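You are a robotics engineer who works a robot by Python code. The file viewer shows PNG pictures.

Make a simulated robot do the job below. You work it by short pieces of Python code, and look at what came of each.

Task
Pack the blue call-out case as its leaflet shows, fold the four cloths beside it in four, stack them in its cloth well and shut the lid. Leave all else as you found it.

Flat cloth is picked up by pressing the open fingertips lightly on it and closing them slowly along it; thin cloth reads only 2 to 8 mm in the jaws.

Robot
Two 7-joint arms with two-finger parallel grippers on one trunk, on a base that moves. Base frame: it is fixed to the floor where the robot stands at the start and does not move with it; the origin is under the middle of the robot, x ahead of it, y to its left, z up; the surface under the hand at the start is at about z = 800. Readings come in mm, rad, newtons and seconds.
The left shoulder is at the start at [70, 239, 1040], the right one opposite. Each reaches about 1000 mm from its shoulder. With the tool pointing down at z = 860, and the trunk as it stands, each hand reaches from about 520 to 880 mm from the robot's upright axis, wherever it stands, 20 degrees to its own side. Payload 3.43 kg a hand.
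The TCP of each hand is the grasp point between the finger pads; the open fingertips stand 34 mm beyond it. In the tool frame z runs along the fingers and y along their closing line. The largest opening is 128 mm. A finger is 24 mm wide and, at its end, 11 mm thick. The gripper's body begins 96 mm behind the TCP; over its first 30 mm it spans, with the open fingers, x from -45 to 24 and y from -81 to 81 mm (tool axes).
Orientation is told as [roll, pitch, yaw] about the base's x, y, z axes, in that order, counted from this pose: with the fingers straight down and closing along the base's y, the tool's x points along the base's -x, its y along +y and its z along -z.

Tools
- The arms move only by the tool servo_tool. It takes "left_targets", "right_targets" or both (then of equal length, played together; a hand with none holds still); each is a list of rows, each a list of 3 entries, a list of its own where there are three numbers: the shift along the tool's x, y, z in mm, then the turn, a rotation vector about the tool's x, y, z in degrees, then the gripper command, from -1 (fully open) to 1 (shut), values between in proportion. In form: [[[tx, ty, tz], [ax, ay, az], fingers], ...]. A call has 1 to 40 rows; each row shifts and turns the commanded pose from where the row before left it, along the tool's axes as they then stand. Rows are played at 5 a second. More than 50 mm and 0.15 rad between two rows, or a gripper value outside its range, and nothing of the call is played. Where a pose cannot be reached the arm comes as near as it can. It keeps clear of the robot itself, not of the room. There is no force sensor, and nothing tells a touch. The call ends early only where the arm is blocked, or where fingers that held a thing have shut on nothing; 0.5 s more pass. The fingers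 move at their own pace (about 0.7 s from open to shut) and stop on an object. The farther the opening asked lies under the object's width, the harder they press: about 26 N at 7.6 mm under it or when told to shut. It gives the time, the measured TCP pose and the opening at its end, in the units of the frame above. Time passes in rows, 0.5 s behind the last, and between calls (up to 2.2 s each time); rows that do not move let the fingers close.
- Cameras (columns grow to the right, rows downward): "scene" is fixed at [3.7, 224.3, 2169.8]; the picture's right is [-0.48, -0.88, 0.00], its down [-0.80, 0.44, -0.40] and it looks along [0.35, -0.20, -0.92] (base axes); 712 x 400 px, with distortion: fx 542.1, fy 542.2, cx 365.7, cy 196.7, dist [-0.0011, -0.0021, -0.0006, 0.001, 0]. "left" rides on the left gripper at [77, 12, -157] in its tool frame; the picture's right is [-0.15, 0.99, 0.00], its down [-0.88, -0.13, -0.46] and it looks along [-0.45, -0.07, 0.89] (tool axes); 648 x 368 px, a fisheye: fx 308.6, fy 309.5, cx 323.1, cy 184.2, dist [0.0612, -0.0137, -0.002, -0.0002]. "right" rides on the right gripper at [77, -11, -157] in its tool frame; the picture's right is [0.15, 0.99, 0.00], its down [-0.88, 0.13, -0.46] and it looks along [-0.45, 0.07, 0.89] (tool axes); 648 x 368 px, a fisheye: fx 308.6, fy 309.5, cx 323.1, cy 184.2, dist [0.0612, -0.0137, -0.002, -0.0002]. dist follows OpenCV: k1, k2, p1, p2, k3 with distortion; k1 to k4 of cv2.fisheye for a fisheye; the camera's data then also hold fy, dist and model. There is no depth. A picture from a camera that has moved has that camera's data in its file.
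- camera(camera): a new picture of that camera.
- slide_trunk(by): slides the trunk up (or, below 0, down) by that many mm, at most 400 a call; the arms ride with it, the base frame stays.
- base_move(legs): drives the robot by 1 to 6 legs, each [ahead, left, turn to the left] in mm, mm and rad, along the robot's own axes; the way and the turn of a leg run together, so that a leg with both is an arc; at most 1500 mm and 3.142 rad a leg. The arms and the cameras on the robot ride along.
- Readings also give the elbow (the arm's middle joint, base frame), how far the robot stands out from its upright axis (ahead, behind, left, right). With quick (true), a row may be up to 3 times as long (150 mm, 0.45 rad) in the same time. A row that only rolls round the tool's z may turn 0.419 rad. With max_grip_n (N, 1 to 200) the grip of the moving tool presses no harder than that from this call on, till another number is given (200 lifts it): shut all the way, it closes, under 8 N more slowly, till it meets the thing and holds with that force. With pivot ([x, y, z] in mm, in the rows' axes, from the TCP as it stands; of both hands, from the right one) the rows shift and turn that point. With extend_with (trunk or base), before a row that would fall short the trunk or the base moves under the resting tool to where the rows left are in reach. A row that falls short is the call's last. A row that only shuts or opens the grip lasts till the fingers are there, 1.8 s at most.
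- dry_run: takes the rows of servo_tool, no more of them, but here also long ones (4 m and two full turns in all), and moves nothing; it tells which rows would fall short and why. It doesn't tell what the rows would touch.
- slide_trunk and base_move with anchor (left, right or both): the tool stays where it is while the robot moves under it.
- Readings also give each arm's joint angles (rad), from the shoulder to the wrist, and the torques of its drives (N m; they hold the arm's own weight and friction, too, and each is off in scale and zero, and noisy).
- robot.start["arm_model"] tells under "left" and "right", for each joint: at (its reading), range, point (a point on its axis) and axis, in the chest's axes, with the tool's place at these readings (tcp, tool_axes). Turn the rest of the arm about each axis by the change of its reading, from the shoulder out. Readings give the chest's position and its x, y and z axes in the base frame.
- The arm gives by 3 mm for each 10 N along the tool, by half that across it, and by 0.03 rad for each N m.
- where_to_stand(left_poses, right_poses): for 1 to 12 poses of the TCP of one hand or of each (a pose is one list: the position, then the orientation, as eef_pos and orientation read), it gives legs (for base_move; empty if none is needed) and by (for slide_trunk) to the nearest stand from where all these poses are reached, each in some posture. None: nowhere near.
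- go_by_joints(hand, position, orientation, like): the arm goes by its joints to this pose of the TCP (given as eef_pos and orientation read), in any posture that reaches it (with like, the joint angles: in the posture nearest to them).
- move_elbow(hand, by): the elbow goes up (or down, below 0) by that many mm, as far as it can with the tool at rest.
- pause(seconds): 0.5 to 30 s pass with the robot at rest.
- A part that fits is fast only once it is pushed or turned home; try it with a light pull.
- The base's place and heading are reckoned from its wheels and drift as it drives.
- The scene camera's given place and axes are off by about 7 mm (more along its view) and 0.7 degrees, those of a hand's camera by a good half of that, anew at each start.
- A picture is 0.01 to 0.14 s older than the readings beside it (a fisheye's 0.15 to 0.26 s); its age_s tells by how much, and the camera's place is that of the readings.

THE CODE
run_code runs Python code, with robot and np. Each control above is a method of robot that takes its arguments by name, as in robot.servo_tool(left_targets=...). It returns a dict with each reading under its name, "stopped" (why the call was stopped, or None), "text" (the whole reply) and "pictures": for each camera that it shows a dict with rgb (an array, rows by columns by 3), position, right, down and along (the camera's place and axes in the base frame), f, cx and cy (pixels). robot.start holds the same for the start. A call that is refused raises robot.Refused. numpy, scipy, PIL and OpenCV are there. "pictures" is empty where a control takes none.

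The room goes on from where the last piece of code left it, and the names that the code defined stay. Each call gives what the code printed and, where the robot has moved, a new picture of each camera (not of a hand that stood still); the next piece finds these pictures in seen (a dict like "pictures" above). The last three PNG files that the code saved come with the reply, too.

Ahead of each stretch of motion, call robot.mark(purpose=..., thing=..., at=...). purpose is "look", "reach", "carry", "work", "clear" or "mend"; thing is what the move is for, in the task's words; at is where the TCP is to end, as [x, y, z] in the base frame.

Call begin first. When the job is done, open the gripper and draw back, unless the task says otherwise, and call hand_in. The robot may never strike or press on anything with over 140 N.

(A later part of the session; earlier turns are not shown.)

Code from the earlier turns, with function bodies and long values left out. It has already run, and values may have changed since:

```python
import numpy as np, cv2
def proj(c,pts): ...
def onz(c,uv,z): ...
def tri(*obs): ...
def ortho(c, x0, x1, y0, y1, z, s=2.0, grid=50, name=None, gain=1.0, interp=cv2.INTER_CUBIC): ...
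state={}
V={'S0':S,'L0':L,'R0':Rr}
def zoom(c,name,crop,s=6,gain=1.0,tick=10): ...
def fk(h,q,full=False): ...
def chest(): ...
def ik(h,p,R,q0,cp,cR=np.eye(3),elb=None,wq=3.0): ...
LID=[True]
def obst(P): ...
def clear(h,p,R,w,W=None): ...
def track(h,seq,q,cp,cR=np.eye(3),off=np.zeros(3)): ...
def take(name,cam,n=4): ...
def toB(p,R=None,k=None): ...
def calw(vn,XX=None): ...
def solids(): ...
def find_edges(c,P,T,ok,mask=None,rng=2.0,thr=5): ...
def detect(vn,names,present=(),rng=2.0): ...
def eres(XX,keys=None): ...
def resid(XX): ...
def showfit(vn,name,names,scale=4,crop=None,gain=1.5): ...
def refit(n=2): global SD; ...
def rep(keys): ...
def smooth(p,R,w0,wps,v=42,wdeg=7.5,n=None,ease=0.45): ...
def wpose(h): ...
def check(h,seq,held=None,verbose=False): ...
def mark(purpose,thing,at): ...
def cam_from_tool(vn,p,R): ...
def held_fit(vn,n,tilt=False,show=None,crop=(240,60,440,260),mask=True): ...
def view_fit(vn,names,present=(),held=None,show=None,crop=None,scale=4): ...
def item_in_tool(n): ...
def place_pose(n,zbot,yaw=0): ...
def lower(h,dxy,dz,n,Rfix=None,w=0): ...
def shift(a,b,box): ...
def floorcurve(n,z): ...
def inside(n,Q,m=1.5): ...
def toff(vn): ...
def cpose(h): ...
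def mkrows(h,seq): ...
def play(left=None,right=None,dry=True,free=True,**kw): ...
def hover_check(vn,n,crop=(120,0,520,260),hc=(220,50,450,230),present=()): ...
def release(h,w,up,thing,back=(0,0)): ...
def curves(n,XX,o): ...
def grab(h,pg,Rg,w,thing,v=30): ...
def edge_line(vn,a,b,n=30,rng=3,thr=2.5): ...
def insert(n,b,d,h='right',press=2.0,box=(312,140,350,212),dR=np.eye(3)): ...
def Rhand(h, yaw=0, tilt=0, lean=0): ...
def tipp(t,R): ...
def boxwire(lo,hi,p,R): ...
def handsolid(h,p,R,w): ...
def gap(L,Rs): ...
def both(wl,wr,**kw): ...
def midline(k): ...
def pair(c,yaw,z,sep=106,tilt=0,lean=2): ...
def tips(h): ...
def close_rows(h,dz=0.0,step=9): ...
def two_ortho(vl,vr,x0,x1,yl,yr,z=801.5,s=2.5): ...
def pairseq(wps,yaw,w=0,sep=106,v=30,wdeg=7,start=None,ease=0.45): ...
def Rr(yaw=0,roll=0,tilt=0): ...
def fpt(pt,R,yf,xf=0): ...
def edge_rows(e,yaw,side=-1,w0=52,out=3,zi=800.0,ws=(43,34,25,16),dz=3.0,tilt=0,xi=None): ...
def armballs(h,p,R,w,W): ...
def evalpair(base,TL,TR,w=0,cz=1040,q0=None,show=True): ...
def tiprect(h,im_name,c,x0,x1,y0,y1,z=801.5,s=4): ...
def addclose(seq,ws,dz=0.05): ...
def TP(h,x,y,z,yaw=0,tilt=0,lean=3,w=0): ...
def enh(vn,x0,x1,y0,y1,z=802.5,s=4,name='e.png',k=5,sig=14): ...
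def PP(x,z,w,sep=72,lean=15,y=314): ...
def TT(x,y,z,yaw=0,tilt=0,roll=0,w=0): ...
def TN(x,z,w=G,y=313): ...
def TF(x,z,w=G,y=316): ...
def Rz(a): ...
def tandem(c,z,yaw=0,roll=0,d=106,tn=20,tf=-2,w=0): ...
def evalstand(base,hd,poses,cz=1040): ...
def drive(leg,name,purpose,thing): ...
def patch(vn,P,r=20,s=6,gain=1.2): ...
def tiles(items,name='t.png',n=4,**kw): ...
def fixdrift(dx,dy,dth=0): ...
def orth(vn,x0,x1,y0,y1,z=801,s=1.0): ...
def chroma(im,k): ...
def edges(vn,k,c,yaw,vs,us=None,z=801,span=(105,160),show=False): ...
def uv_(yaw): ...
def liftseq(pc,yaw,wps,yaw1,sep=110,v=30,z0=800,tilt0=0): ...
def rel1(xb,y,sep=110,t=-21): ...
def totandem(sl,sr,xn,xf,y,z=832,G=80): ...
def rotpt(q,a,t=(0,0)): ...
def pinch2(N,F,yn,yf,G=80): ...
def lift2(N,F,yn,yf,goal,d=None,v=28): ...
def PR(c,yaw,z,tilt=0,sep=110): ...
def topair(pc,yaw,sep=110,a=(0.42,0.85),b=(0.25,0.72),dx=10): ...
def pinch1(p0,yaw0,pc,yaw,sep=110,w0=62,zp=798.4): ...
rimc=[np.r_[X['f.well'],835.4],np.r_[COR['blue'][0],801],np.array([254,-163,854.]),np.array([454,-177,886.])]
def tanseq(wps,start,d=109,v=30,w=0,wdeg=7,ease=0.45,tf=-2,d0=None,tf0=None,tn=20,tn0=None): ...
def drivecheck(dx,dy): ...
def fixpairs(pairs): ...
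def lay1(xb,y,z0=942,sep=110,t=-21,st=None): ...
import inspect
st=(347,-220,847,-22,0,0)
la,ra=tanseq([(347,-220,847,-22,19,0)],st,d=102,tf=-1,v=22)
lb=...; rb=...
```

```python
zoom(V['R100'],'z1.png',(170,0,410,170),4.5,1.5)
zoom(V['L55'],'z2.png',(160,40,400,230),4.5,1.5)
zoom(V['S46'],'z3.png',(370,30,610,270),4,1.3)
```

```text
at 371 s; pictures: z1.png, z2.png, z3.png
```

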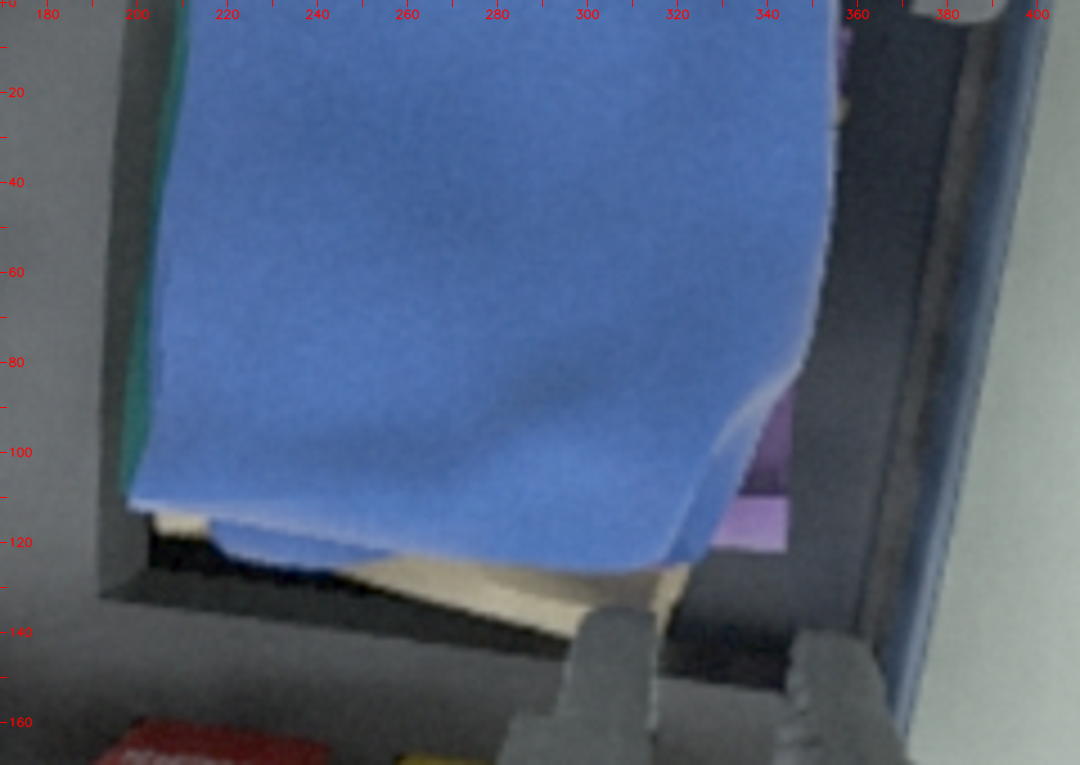

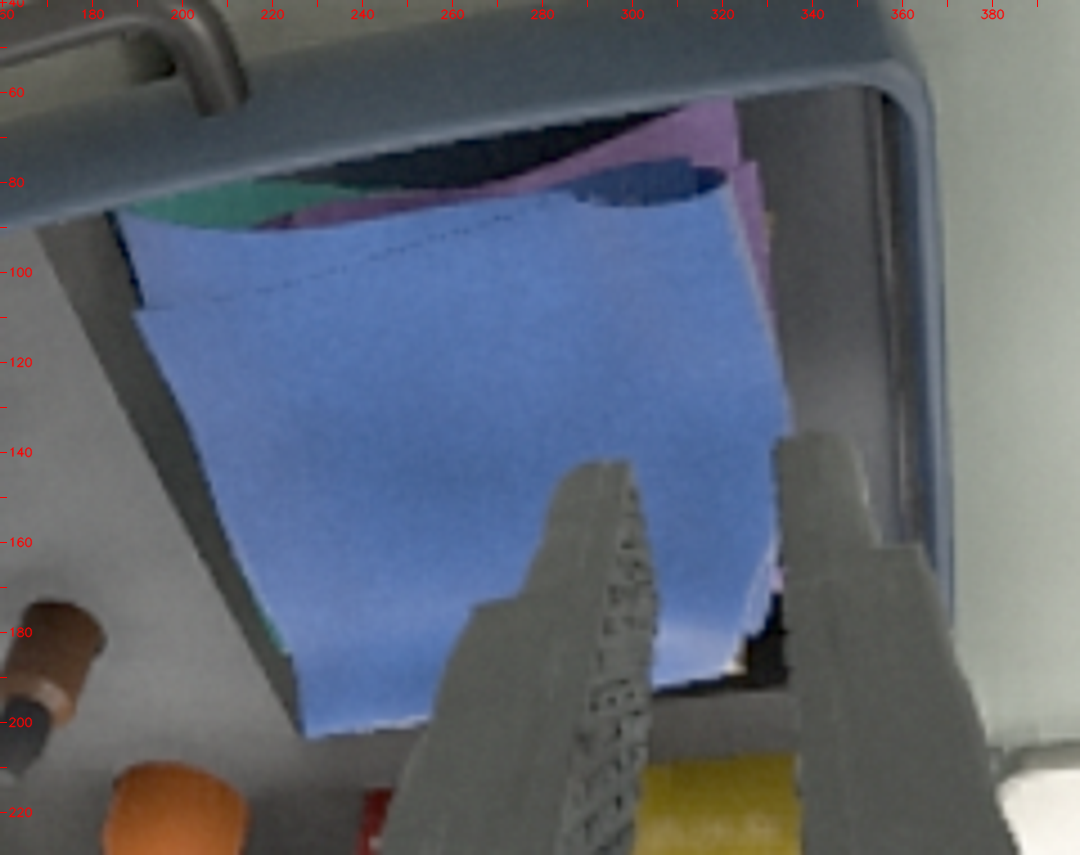

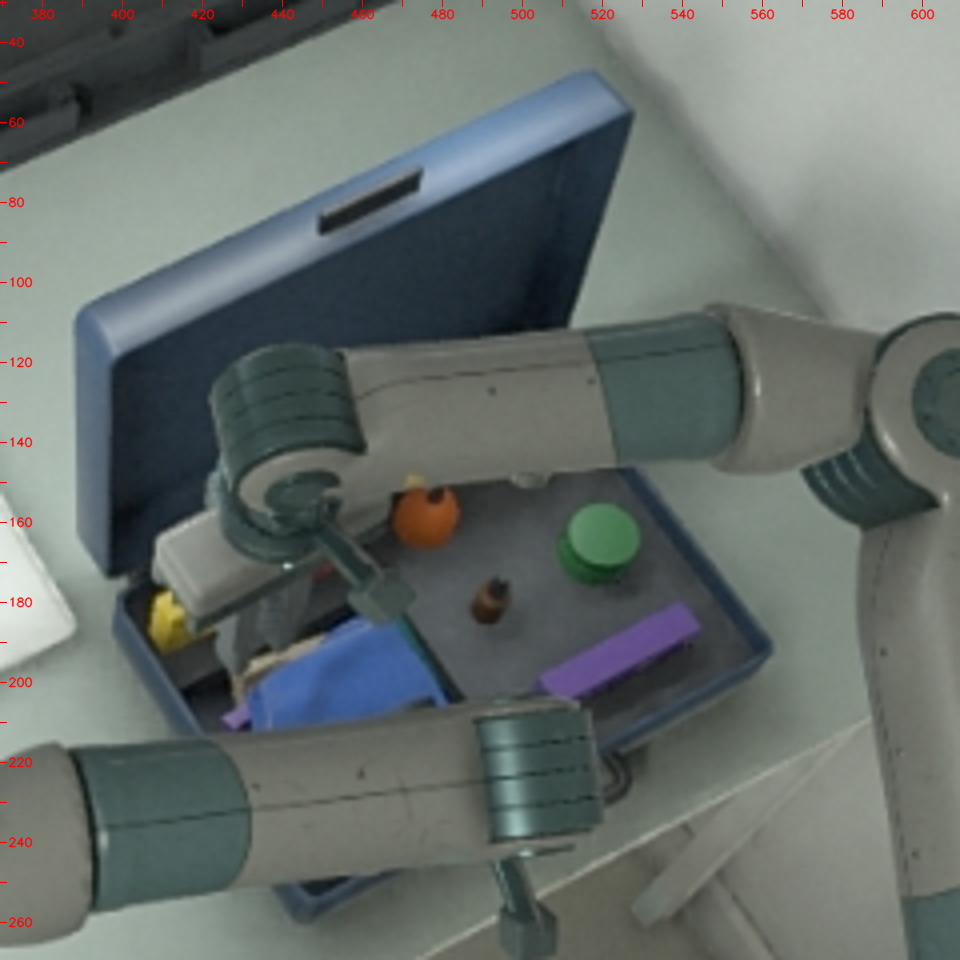

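```python
print(tri((V['R100'],(198,111)),(V['L55'],(227,203.5))))
print(tri((V['R100'],(317,124)),(V['L55'],(323,186))))
print(tri((V['R100'],(329,121)),(V['L55'],(329,178))))
print(tri((V['R100'],(348,80)),(V['L55'],(332,160))))
print(tri((V['R100'],(329,98)),(V['L55'],(326,172))))
for uv in [(189,108),(320,81),(184,86),(312,74)]:
    print(uv,[np.round(onz(V['L55'],uv,z),0) for z in (835,845,855)])
S=V['S46']
for nm,uv in dict(lidTLrim=(397,119),lidTLback=(389,108),lidTRrim=(528,57),lidTRback=(517,47),latchL=(449,86),latchR=(475,74)).items():
    print(nm,[np.round(onz(S,uv,z),0) for z in (1095,1105,1115)])
st=state() if False else None
print(LID, rimc)
```

```text
(array([ 386.83, -330.88,  862.42]), [3.688219168121215, 3.6882191681212193])
(array([ 388.77, -224.71,  852.62]), [2.1059389299023286, 2.105938929902283])
(array([ 386.17, -216.11,  844.84]), [3.567677862708669, 3.567677862708602])
(array([ 346.44, -206.97,  860.52]), [4.597989074100728, 4.59798907410071])
(array([ 364.27, -217.72,  856.87]), [2.241130139901715, 2.2411301399017045])
(189, 108) [array([ 277., -338.,  835.]), array([ 272., -332.,  845.]), array([ 266., -326.,  855.])]
(320, 81) [array([ 275., -211.,  835.]), array([ 269., -210.,  845.]), array([ 264., -210.,  855.])]
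(184, 86) [array([ 254., -332.,  835.]), array([ 249., -326.,  845.]), array([ 245., -321.,  855.])]
(312, 74) [array([ 267., -217.,  835.]), array([ 262., -216.,  845.]), array([ 257., -215.,  855.])]
lidTLrim [array([ 555., -163., 1095.]), array([ 550., -160., 1105.]), array([ 545., -156., 1115.])]
lidTLback [array([ 590., -162., 1095.]), array([ 585., -158., 1105.]), array([ 579., -155., 1115.])]
lidTRrim [array([ 553., -532., 1095.]), array([ 548., -525., 1105.]), array([ 543., -518., 1115.])]
lidTRback [array([ 591., -526., 1095.]), array([ 585., -519., 1105.]), array([ 580., -512., 1115.])]
latchL [array([ 574., -318., 1095.]), array([ 569., -313., 1105.]), array([ 564., -308., 1115.])]
latchR [array([ 573., -391., 1095.]), array([ 568., -385., 1105.]), array([ 563., -380., 1115.])]
[True] [array([ 426.44, -335.23,  835.4 ]), array([536.75, 470.2 , 801.  ]), array([ 254., -163.,  854.]), array([ 454., -177.,  886.])]
at 371 s; pictures: none, as the robot has not moved
```

```python
print(list(V.keys()))
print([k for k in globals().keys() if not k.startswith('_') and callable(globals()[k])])
import os
print([f for f in os.listdir('.') if f.endswith('.png')], os.getcwd())
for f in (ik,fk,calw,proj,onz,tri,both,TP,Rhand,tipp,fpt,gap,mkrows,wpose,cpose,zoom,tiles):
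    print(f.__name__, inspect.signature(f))
```

```text
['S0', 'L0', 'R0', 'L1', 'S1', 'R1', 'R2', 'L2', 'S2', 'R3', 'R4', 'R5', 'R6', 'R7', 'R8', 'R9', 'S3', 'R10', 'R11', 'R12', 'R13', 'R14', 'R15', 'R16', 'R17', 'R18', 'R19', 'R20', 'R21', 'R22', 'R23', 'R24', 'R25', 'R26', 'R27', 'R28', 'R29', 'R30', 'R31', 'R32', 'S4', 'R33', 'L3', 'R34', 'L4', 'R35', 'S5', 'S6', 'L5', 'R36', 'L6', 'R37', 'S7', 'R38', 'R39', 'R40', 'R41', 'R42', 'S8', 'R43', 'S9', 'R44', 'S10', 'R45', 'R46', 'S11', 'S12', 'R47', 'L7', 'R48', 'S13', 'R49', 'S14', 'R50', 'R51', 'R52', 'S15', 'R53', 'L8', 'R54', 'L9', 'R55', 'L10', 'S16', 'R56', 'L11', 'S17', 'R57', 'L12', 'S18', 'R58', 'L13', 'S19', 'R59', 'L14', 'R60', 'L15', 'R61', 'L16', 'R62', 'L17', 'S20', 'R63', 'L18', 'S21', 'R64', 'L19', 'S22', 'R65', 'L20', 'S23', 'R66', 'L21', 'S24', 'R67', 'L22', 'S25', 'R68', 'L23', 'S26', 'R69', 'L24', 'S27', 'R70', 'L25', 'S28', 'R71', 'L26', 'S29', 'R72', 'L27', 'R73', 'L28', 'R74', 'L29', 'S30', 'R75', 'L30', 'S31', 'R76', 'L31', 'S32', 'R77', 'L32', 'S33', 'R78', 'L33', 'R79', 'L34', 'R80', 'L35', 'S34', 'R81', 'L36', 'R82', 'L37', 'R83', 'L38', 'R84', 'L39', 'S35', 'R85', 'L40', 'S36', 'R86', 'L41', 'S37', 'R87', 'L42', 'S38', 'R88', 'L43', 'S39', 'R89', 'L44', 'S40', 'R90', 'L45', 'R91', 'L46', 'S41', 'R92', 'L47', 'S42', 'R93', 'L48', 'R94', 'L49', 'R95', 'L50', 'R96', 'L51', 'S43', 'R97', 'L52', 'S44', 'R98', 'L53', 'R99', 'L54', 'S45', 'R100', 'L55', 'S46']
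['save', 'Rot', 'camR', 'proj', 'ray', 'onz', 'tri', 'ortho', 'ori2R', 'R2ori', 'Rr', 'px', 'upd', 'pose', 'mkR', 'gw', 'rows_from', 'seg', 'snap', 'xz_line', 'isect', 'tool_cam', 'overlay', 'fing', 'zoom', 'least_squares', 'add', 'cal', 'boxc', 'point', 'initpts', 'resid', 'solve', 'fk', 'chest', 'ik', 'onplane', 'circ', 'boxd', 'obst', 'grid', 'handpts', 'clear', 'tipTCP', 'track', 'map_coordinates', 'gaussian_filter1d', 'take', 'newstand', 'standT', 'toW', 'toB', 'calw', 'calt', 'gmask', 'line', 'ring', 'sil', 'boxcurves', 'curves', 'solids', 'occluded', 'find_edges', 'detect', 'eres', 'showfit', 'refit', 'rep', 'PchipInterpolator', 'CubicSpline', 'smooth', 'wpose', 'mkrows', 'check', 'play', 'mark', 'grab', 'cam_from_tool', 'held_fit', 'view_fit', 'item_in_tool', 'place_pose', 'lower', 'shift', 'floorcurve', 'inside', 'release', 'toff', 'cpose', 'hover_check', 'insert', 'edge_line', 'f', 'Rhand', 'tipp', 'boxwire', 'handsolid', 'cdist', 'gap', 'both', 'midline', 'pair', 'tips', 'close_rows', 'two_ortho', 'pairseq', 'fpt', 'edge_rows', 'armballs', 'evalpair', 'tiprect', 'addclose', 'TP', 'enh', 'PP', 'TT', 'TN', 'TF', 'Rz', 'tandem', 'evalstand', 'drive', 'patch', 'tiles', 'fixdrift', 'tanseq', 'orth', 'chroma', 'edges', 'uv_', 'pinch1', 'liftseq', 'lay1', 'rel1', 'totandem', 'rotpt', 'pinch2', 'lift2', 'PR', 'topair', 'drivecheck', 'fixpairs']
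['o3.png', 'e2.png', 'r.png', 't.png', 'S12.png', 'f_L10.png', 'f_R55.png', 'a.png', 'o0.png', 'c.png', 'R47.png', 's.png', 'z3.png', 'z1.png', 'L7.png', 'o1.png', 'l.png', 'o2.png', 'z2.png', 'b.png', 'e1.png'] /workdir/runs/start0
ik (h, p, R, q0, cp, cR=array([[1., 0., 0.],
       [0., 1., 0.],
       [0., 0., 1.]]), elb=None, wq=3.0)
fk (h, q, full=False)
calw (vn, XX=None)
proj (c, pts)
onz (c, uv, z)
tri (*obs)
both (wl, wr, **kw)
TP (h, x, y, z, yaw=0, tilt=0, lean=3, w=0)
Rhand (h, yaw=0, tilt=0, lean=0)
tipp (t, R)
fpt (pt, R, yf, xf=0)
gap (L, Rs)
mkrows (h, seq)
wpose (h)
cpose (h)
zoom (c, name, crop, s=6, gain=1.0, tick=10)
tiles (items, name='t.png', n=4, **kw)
at 371 s; pictures: none, as the robot has not moved
```

```python
from PIL import Image
ims=[]
for k in ['R1','L1','R2','L2','R0','L0']:
    ims.append(np.asarray(V[k]['rgb']).astype(np.uint8))
big=np.vstack([np.hstack(ims[0:2]),np.hstack(ims[2:4]),np.hstack(ims[4:6])])
Image.fromarray(big).save('a.png')
zoom(V['S46'],'z1.png',(125,95,315,230),6,1.0)
```

```text
at 371 s; pictures: a.png, z1.png
```

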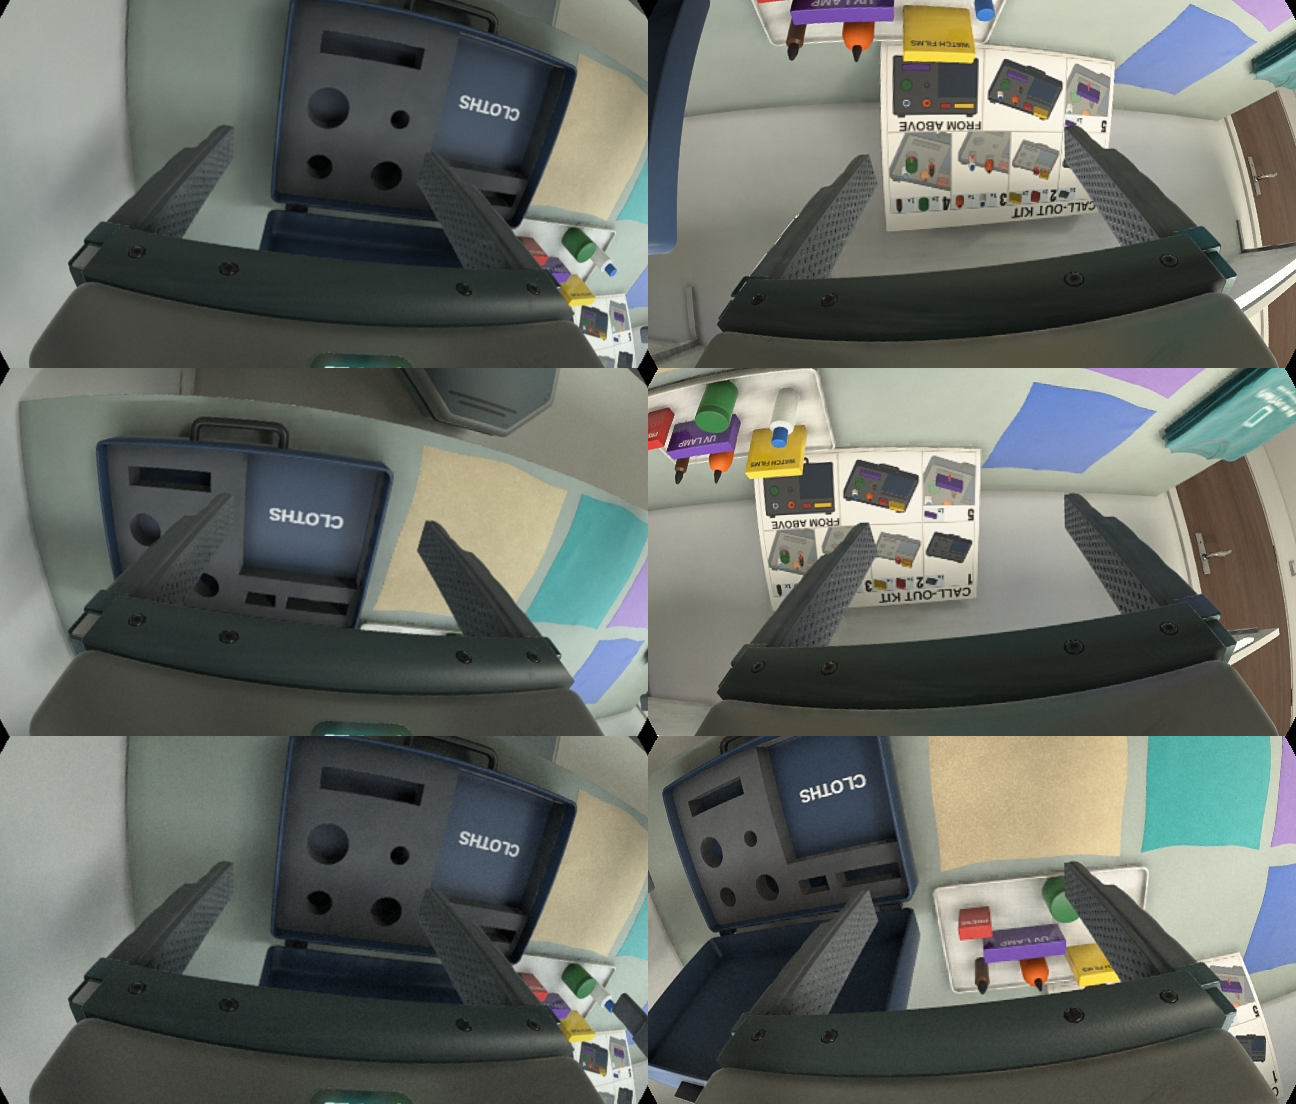

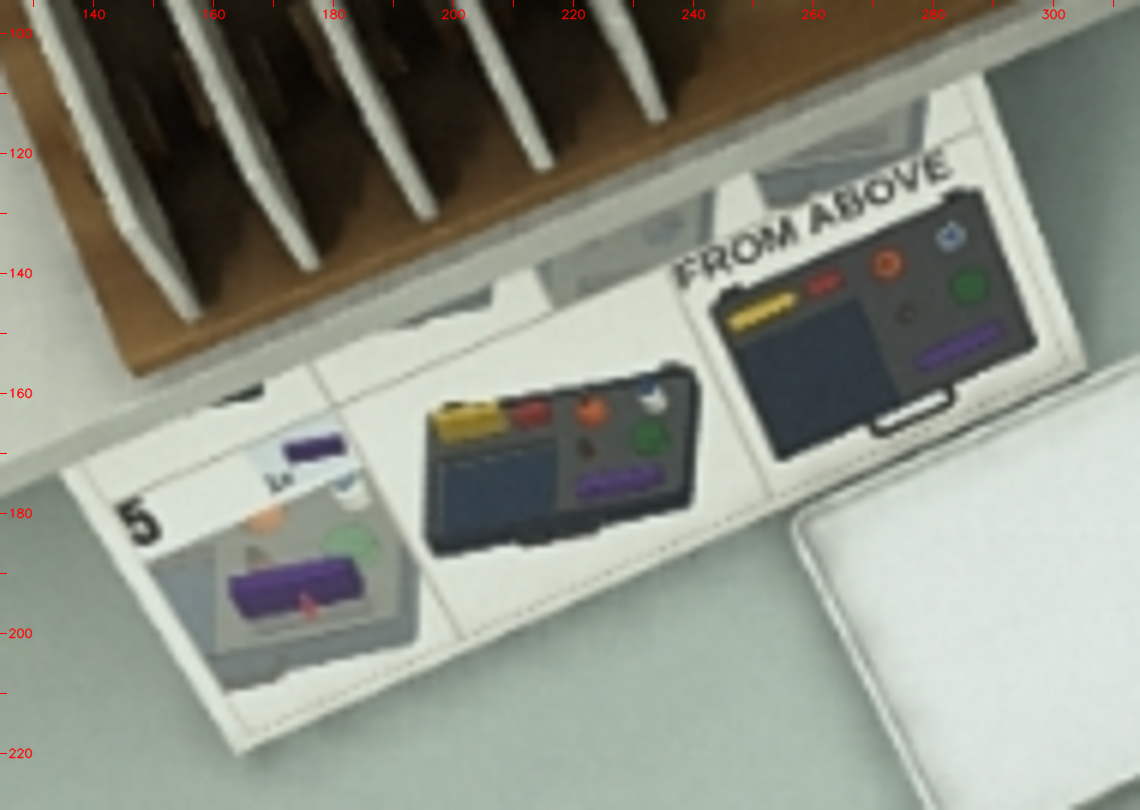

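```python
import cv2
HG=np.array([508.,853.])
def lidpt(r,n,y,ang,H=HG):
    # r radial from hinge, n along outer normal; ang deg open
    a=np.radians(ang); er=np.array([-np.cos(a),np.sin(a)]); en=np.array([np.sin(a),np.cos(a)])
    p=H+r*er+n*en
    return np.array([p[0],y,p[1]])
def lidwire(ang,r0=9,r1=254,n0=2,n1=42,y0=-163,y1=-522):
    Ls=[]
    for n in (n0,n1):
        c=[(r0,y0),(r1,y0),(r1,y1),(r0,y1),(r0,y0)]
        for (ra,ya),(rb_,yb) in zip(c[:-1],c[1:]):
            Ls.append(np.linspace(lidpt(ra,n,ya,ang),lidpt(rb_,n,yb,ang),30))
    for r_ in (r0,r1):
        for y in (y0,y1):
            Ls.append(np.linspace(lidpt(r_,n0,y,ang),lidpt(r_,n1,y,ang),8))
    return Ls
def casewire():
    Ls=[]
    c=[(254,-163),(499,-163),(499,-522),(254,-522),(254,-163)]
    for z in (854,800):
        for a,b in zip(c[:-1],c[1:]): Ls.append(np.linspace((*a,z),(*b,z),30))
    return Ls
def drawW(c,sets,name,crop=None,s=3,gain=1.3):
    im=np.clip(np.asarray(c['rgb']).astype(float)*gain,0,255).astype(np.uint8)
    if crop is None: crop=(0,0,im.shape[1],im.shape[0])
    im=cv2.resize(im[crop[1]:crop[3],crop[0]:crop[2]],None,fx=s,fy=s,interpolation=cv2.INTER_CUBIC)
    for Ls,col in sets:
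        for L in Ls:
            uv=(np.asarray(proj(c,L))[:,:2]-np.array(crop[:2])+0.5)*s
            if np.all(np.isfinite(uv)) and np.abs(uv).max()<1e4:
                cv2.polylines(im,[np.round(uv).astype(np.int32)],False,col,1,cv2.LINE_AA)
    Image.fromarray(im).save(name)
sets=[(lidwire(95),(255,255,0)),(casewire(),(255,0,0))]
for k,nm,cr,s in (('L0','a.png',(0,0,330,368),3),('S0','b.png',(370,30,610,270),4),('S46','c.png',(370,30,610,270),4)):
    try: c=calw(k)
    except Exception as e: print(k,e); c=V[k]
    print(k,np.round(c['position'],1),np.round(V[k]['position'],1))
    drawW(c,sets,nm,cr,s)
```

```text
L0 [ 360.   -66.3 1212.5] [ 357.3  -68.5 1215.9]
S0 [   4.   222.4 2168.8] [   3.7  224.3 2169.8]
S46 [   4.   222.4 2168.8] [   3.7  224.3 2169.8]
at 371 s; pictures: a.png, b.png, c.png
```

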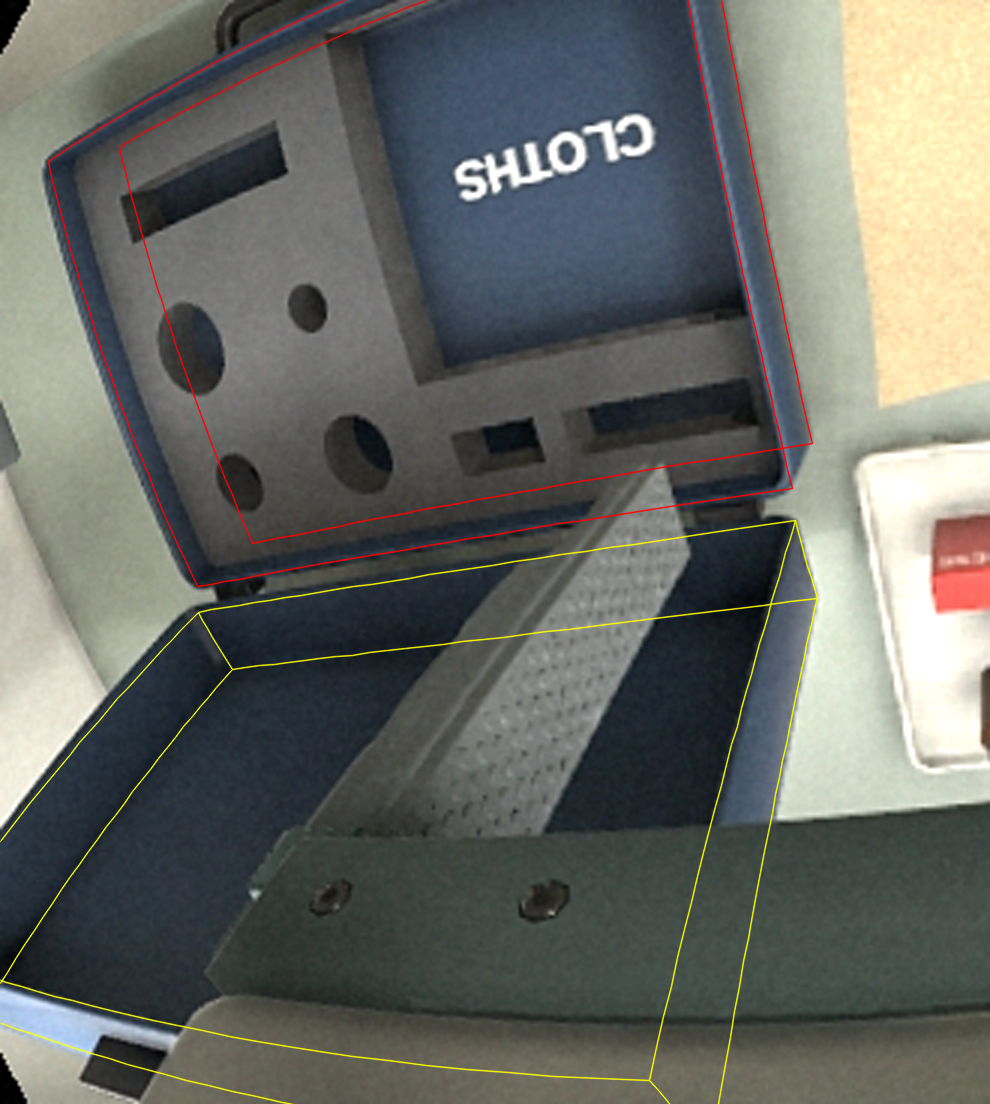

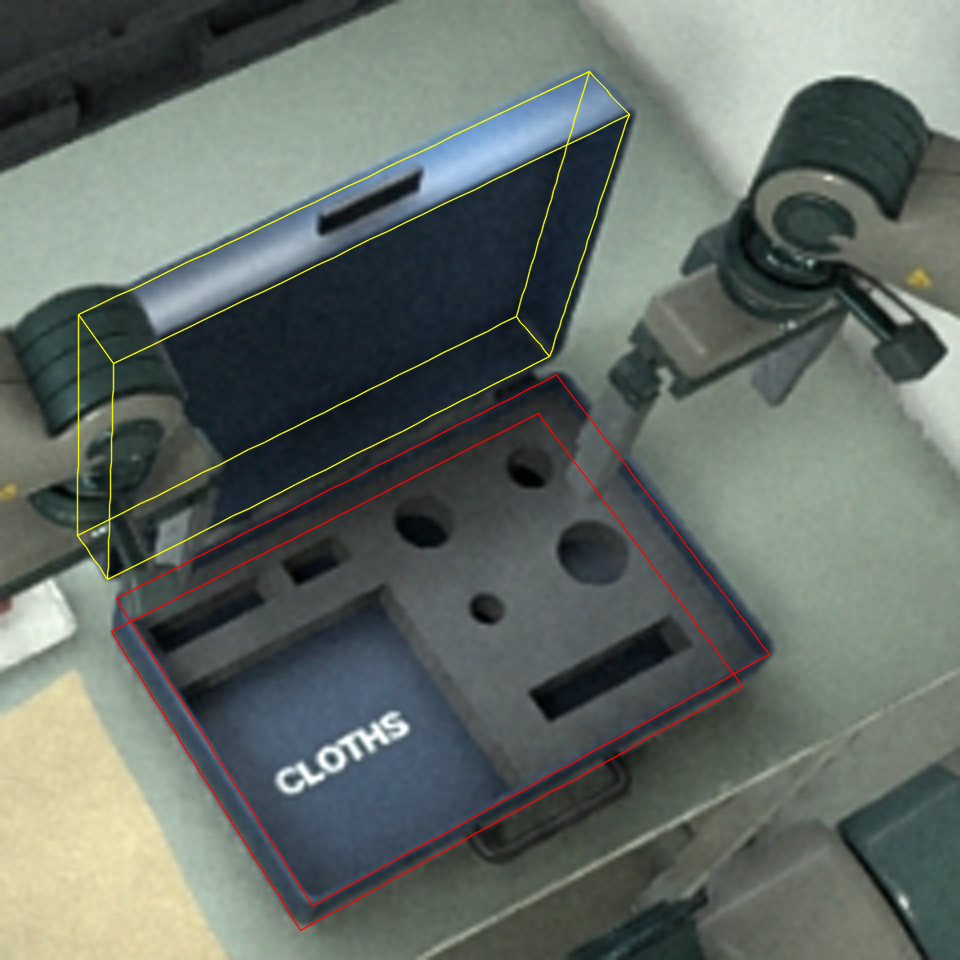

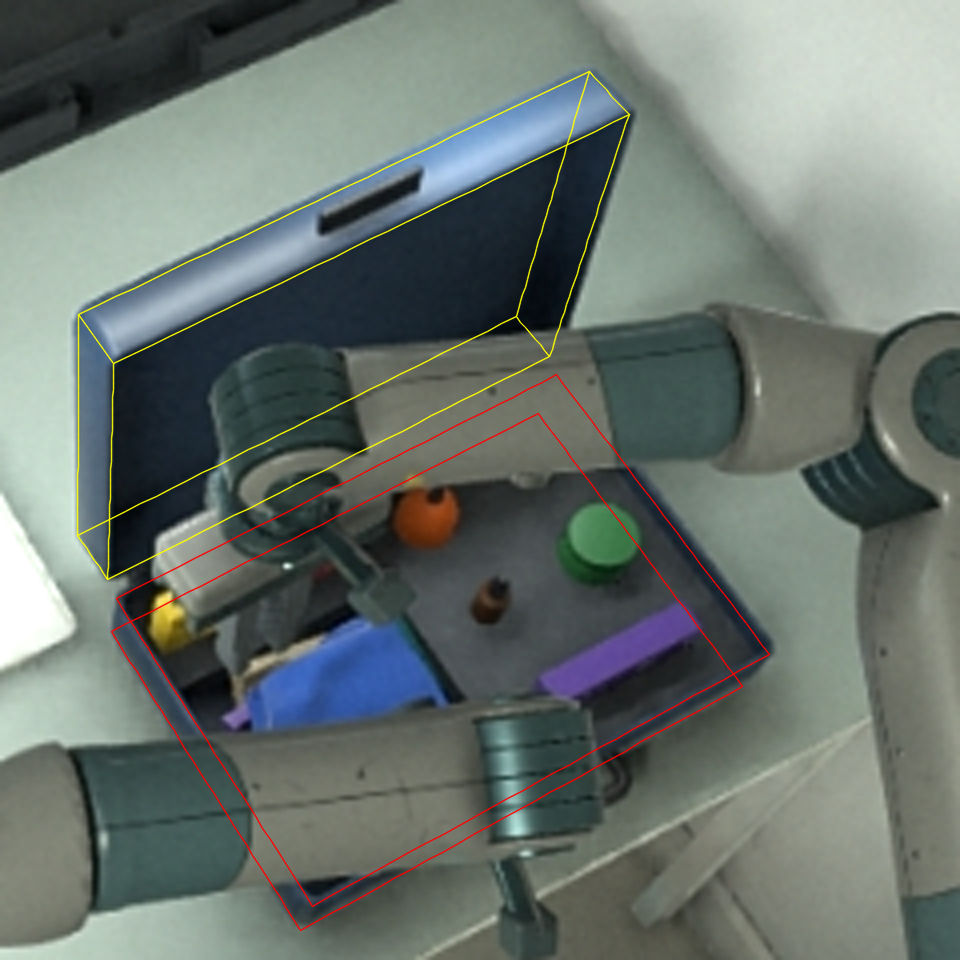

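```python
def lidR(a,p=0):
    a=np.radians(a); p=np.radians(p)
    er=np.array([-np.cos(a),0,np.sin(a)]); en=np.array([np.sin(a),0,np.cos(a)])
    z=-np.array([0,1.,0])*np.cos(p)-en*np.sin(p)
    x=er; y=np.cross(z,x)
    return np.column_stack([x,y,z])
def lidpose(a,p=0,y=-186,r=215,n=22,w=50):
    R=lidR(a,p); return (tipp(lidpt(r,n,y,a),R),R,w)
pl,Rl=wpose('left')[:2]; pr,Rr0=wpose('right')[:2]
print(np.round(Rl,2), tipp(tips('left'),Rl), pl)
from scipy.spatial.transform import Slerp, Rotation as RT
pre=lidpose(95,-4,-125,w=76)
sl=Slerp([0,1],RT.from_matrix([Rl,pre[1]]))
def mid(t,f,w):
    R=sl(f).as_matrix(); return (tipp(np.array(t,float),R),R,w)
wl=[mid((300,-165,940),0.15,25),mid((365,-115,985),0.48,45),mid((470,-105,1040),0.82,66),pre]
wr=[TT(398,-222,945,0,-1,0,19),TT(365,-262,985,0,2,0,25),TT(290,-290,1010,0,7,0,35),TT(235,-300,1012,0,10,0,40)]
L,Rs=both(wl,wr,v=42,wdeg=7.5)
print(len(L),len(Rs),gap(L,Rs))
print(check('left',L)); print(check('right',Rs))
for s in L: print(np.round(s[0]+34*s[1][:,2]),round(s[2]),clear('left',*s))
for s in Rs: print(np.round(s[0]+34*s[1][:,2]),round(s[2]),clear('right',*s))
```

```text
[[-0.94  0.    0.34]
 [-0.01  1.   -0.03]
 [-0.34 -0.03 -0.94]] [ 280.51 -198.92  954.6 ] [ 280.51 -198.92  954.6 ]
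20 20 4.931835122646957
left clear {'lid': 38, 'shelf': 89, 'wall': 502, 'leaf': 202, 'rim': 67} ikerr 0.0 end q [ 1.35  0.51 -1.07  1.33 -0.62  0.83 -1.02] elbow [270. 323. 967.]
{'lid': 38, 'shelf': 89, 'wall': 502, 'leaf': 202, 'rim': 67}
right clear {'lid': 77, 'shelf': 106, 'wall': 61, 'leaf': 359, 'rim': 70} ikerr 0.0 end q [ 2.19  0.85 -1.5   2.28 -1.08  1.68 -1.67] elbow [ 122. -638. 1216.]
{'lid': 77, 'shelf': 106, 'wall': 61, 'leaf': 359, 'rim': 70}
[ 293. -191.  927.] 20 {'lid': 216, 'shelf': 299, 'wall': 502, 'leaf': 443, 'rim': 67}
[ 295. -178.  933.] 22 {'lid': 213, 'shelf': 276, 'wall': 522, 'leaf': 439, 'rim': 73}
[ 299. -166.  939.] 25 {'lid': 196, 'shelf': 253, 'wall': 542, 'leaf': 436, 'rim': 80}
[ 305. -156.  946.] 27 {'lid': 177, 'shelf': 230, 'wall': 562, 'leaf': 432, 'rim': 88}
[ 313. -146.  952.] 30 {'lid': 158, 'shelf': 208, 'wall': 579, 'leaf': 426, 'rim': 97}
[ 323. -136.  960.] 34 {'lid': 142, 'shelf': 184, 'wall': 588, 'leaf': 420, 'rim': 106}
[ 335. -128.  967.] 37 {'lid': 132, 'shelf': 160, 'wall': 596, 'leaf': 412, 'rim': 115}
[ 348. -121.  975.] 41 {'lid': 127, 'shelf': 140, 'wall': 603, 'leaf': 390, 'rim': 123}
[ 361. -116.  983.] 44 {'lid': 128, 'shelf': 127, 'wall': 609, 'leaf': 370, 'rim': 131}
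[ 375. -113.  991.] 47 {'lid': 122, 'shelf': 119, 'wall': 613, 'leaf': 350, 'rim': 137}
[ 389. -110. 1000.] 51 {'lid': 107, 'shelf': 118, 'wall': 618, 'leaf': 332, 'rim': 144}
[ 404. -108. 1008.] 54 {'lid': 93, 'shelf': 114, 'wall': 622, 'leaf': 315, 'rim': 151}
[ 421. -106. 1017.] 57 {'lid': 79, 'shelf': 109, 'wall': 627, 'leaf': 298, 'rim': 159}
[ 439. -105. 1026.] 61 {'lid': 67, 'shelf': 111, 'wall': 632, 'leaf': 281, 'rim': 166}
[ 458. -105. 1035.] 64 {'lid': 56, 'shelf': 112, 'wall': 635, 'leaf': 266, 'rim': 174}
[ 478. -106. 1043.] 67 {'lid': 49, 'shelf': 106, 'wall': 638, 'leaf': 250, 'rim': 182}
[ 500. -110. 1051.] 70 {'lid': 47, 'shelf': 96, 'wall': 637, 'leaf': 234, 'rim': 190}
[ 524. -117. 1058.] 73 {'lid': 44, 'shelf': 91, 'wall': 633, 'leaf': 218, 'rim': 197}
[ 541. -123. 1063.] 75 {'lid': 41, 'shelf': 91, 'wall': 626, 'leaf': 207, 'rim': 203}
[ 549. -125. 1065.] 76 {'lid': 38, 'shelf': 89, 'wall': 623, 'leaf': 202, 'rim': 205}
[ 401. -204.  924.] 19 {'lid': 77, 'shelf': 106, 'wall': 485, 'leaf': 359, 'rim': 70}
[ 401. -210.  931.] 19 {'lid': 79, 'shelf': 106, 'wall': 477, 'leaf': 365, 'rim': 79}
[ 399. -218.  941.] 19 {'lid': 82, 'shelf': 108, 'wall': 468, 'leaf': 374, 'rim': 91}
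[ 396. -228.  951.] 19 {'lid': 87, 'shelf': 112, 'wall': 457, 'leaf': 385, 'rim': 104}
[ 390. -238.  961.] 20 {'lid': 95, 'shelf': 119, 'wall': 448, 'leaf': 397, 'rim': 117}
[ 383. -247.  970.] 22 {'lid': 104, 'shelf': 130, 'wall': 439, 'leaf': 410, 'rim': 128}
[ 374. -255.  979.] 23 {'lid': 115, 'shelf': 142, 'wall': 430, 'leaf': 424, 'rim': 139}
[ 364. -263.  986.] 25 {'lid': 128, 'shelf': 156, 'wall': 423, 'leaf': 438, 'rim': 148}
[ 352. -269.  992.] 27 {'lid': 142, 'shelf': 171, 'wall': 416, 'leaf': 451, 'rim': 156}
[ 340. -275.  998.] 29 {'lid': 157, 'shelf': 188, 'wall': 411, 'leaf': 465, 'rim': 158}
[ 327. -279. 1002.] 31 {'lid': 173, 'shelf': 205, 'wall': 406, 'leaf': 479, 'rim': 157}
[ 314. -284. 1006.] 32 {'lid': 189, 'shelf': 222, 'wall': 402, 'leaf': 492, 'rim': 156}
[ 300. -288. 1009.] 34 {'lid': 205, 'shelf': 239, 'wall': 398, 'leaf': 505, 'rim': 156}
[ 286. -291. 1010.] 35 {'lid': 221, 'shelf': 256, 'wall': 394, 'leaf': 517, 'rim': 155}
[ 272. -294. 1011.] 37 {'lid': 237, 'shelf': 272, 'wall': 391, 'leaf': 529, 'rim': 155}
[ 260. -296. 1011.] 38 {'lid': 251, 'shelf': 286, 'wall': 389, 'leaf': 540, 'rim': 155}
[ 250. -298. 1012.] 39 {'lid': 261, 'shelf': 297, 'wall': 388, 'leaf': 548, 'rim': 156}
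[ 243. -299. 1012.] 39 {'lid': 270, 'shelf': 305, 'wall': 386, 'leaf': 554, 'rim': 157}
[ 238. -300. 1012.] 40 {'lid': 276, 'shelf': 311, 'wall': 386, 'leaf': 558, 'rim': 158}
[ 235. -300. 1012.] 40 {'lid': 279, 'shelf': 314, 'wall': 386, 'leaf': 560, 'rim': 158}
at 371 s; pictures: none, as the robot has not moved
```

```python
print([round(gap([a],[b])) for a,b in zip(L,Rs)])
def mk(t,R,w): return (tipp(np.array(t,float),R),R,w)
R1_=Rr(0,-17,21)
sl2=Slerp([0,1],RT.from_matrix([R1_,pre[1]]))
wl=[mk((294,-160,938),R1_,25),mk((350,-110,978),sl2(0.38).as_matrix(),45),mk((465,-100,1038),sl2(0.8).as_matrix(),66),pre]
wr=[TT(402,-236,945,0,-2,3,19),TT(372,-282,985,0,0,3,25),TT(295,-300,1010,0,6,1,35),TT(235,-300,1012,0,10,0,40)]
L,Rs=both(wl,wr,v=42,wdeg=7.5)
print(len(L),[round(gap([a],[b])) for a,b in zip(L,Rs)])
check('left',L); check('right',Rs)
arc=[lidpose(95,-4,-150,w=70),lidpose(95,-4,-186,w=52)]+[lidpose(a,-4+16*(95-a)/90,-186,w=52) for a in np.linspace(90,5,18)]
LID[0]=False
check('left',L+arc)
LID[0]=True
q=np.array(state['left']['joints']) if False else None
print(type(state), list(state.keys())[:10] if hasattr(state,'keys') else '')
```

```text
[23, 5, 25, 23, 22, 41, 63, 91, 102, 116, 137, 161, 176, 190, 204, 218, 234, 252, 267, 274]
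21 [36, 37, 72, 82, 87, 101, 112, 116, 123, 129, 139, 155, 175, 190, 200, 210, 222, 235, 252, 267, 274]
left clear {'lid': 38, 'shelf': 89, 'wall': 512, 'leaf': 202, 'rim': 66} ikerr 0.0 end q [ 1.35  0.51 -1.06  1.33 -0.63  0.83 -1.02] elbow [271. 322. 966.]
right clear {'lid': 76, 'shelf': 100, 'wall': 61, 'leaf': 359, 'rim': 69} ikerr 0.0 end q [ 2.19  0.85 -1.5   2.28 -1.08  1.68 -1.67] elbow [ 122. -638. 1216.]
left clear {'shelf': 75, 'wall': 512, 'leaf': 202, 'rim': 6} ikerr 0.0 end q [ 1.04  0.66 -1.15  2.15 -1.43  0.54 -1.93] elbow [203. 380. 867.]
<class 'dict'> ['stopped', 'time_s', 'left_eef_pos', 'left_orientation', 'left_width', 'left_joint angles', 'left_joint torques', 'left_elbow', 'right_eef_pos', 'right_orientation']
at 371 s; pictures: none, as the robot has not moved
```

```python
print({k:(np.round(v,3) if isinstance(v,(list,np.ndarray)) else v) for k,v in state.items() if k not in('text','pictures')})
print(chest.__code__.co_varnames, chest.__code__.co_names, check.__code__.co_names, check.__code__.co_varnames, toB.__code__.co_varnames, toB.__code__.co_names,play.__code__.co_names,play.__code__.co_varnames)
import dis
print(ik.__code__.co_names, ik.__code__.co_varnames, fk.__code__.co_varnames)
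print(robot.start['arm_model']['left'])
```

```text
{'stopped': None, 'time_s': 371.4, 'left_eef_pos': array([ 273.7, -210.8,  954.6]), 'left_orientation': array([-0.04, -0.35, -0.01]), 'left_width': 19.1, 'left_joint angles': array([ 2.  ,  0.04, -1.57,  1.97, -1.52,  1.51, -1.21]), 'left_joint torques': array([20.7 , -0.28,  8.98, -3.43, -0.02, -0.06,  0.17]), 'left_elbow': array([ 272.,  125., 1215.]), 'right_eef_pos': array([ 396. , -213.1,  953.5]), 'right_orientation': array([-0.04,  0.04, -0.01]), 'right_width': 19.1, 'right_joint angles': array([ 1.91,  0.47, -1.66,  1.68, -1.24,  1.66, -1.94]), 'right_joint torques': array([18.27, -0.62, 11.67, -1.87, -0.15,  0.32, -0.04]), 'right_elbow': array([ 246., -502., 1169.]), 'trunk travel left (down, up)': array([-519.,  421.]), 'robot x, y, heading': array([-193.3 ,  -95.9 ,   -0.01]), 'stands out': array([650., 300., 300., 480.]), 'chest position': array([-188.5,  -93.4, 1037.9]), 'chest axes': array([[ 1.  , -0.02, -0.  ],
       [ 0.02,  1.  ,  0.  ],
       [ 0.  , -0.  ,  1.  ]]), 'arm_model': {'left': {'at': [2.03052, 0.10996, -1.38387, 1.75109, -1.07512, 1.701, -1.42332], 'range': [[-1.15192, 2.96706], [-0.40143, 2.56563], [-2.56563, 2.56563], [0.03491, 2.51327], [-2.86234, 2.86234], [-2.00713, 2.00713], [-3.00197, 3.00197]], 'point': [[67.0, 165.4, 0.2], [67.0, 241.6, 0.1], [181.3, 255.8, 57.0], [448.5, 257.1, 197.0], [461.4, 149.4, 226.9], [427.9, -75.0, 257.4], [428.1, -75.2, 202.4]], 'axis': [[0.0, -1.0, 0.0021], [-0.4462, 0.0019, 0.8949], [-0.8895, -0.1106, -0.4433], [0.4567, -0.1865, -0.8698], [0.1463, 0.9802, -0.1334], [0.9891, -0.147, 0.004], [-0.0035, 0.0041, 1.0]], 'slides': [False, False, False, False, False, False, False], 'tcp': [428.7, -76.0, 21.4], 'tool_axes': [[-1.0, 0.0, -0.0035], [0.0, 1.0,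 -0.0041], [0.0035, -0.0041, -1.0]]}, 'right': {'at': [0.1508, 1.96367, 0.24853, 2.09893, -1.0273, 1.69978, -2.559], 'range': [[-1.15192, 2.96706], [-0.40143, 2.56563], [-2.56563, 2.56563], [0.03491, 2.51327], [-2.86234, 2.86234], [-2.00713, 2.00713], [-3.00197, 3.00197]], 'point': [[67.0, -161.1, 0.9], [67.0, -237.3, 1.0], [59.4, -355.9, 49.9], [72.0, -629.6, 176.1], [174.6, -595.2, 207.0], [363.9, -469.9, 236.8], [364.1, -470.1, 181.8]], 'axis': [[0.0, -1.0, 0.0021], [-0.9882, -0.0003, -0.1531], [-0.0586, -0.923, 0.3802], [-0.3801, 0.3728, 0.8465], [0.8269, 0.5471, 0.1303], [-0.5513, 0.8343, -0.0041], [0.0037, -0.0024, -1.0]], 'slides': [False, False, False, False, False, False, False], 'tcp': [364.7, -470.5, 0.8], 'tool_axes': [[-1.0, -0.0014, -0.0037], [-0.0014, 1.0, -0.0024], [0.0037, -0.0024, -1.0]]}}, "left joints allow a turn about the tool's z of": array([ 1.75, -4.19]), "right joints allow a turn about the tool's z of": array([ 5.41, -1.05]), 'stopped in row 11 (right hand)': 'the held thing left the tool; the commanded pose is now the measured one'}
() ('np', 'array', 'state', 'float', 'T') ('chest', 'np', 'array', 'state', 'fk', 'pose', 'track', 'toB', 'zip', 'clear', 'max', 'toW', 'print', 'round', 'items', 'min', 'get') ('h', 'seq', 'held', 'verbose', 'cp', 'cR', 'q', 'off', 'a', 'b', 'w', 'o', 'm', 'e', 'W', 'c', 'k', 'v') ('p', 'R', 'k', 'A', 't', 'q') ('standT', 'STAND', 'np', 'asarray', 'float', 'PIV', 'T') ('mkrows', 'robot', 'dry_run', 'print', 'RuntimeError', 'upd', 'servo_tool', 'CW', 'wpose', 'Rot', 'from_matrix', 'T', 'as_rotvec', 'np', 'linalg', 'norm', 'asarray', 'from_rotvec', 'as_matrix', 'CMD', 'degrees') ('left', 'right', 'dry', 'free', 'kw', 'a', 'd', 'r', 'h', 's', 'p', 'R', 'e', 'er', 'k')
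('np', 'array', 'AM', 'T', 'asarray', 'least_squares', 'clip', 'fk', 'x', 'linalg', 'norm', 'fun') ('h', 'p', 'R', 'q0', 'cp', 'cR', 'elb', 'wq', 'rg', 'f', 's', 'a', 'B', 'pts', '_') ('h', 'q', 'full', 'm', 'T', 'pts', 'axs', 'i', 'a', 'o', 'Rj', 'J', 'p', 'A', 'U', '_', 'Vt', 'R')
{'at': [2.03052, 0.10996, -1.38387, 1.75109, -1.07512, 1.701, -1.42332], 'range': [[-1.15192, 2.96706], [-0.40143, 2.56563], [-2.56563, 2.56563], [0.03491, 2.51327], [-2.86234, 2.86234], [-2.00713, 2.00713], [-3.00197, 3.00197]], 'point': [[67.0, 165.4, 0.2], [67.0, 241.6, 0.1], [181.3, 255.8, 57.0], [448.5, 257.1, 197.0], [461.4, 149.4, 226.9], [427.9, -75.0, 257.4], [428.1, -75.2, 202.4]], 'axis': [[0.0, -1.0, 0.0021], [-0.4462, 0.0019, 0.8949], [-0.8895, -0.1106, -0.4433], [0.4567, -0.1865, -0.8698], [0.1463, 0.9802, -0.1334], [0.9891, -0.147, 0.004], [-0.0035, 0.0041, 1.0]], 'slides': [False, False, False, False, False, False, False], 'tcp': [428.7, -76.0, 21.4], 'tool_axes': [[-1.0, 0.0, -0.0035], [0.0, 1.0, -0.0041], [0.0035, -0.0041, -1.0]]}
at 371 s; pictures: none, as the robot has not moved
```

```python
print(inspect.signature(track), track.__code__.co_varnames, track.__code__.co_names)
cp,cR=chest(); print(cp,cR)
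q0=np.array(state['left_joint angles'])
o=ik('left',*toB(*wpose('left')[:2]),q0,cp,cR); print(o)
o=fk('left',q0,True); print(o)
```

```text
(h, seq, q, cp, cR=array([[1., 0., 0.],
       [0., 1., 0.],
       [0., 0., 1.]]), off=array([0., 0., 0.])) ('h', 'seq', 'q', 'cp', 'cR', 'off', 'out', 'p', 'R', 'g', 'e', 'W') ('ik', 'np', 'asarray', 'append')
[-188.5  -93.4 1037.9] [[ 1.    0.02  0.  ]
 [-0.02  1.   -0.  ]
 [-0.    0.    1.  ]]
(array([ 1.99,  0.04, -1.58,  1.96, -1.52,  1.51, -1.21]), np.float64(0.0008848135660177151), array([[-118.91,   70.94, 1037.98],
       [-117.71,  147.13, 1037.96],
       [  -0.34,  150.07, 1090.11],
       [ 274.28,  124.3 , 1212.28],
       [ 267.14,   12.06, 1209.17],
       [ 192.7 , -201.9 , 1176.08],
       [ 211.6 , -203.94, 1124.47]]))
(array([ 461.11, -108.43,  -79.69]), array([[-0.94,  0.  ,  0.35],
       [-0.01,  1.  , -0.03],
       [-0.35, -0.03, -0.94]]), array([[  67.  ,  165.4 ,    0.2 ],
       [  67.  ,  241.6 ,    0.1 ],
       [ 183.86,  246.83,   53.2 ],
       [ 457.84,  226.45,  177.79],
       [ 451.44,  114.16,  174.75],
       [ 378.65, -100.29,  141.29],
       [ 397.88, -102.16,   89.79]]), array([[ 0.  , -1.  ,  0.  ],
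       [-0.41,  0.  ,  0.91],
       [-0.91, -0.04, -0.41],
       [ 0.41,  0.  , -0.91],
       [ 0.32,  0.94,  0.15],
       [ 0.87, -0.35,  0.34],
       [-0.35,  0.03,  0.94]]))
at 371 s; pictures: none, as the robot has not moved
```

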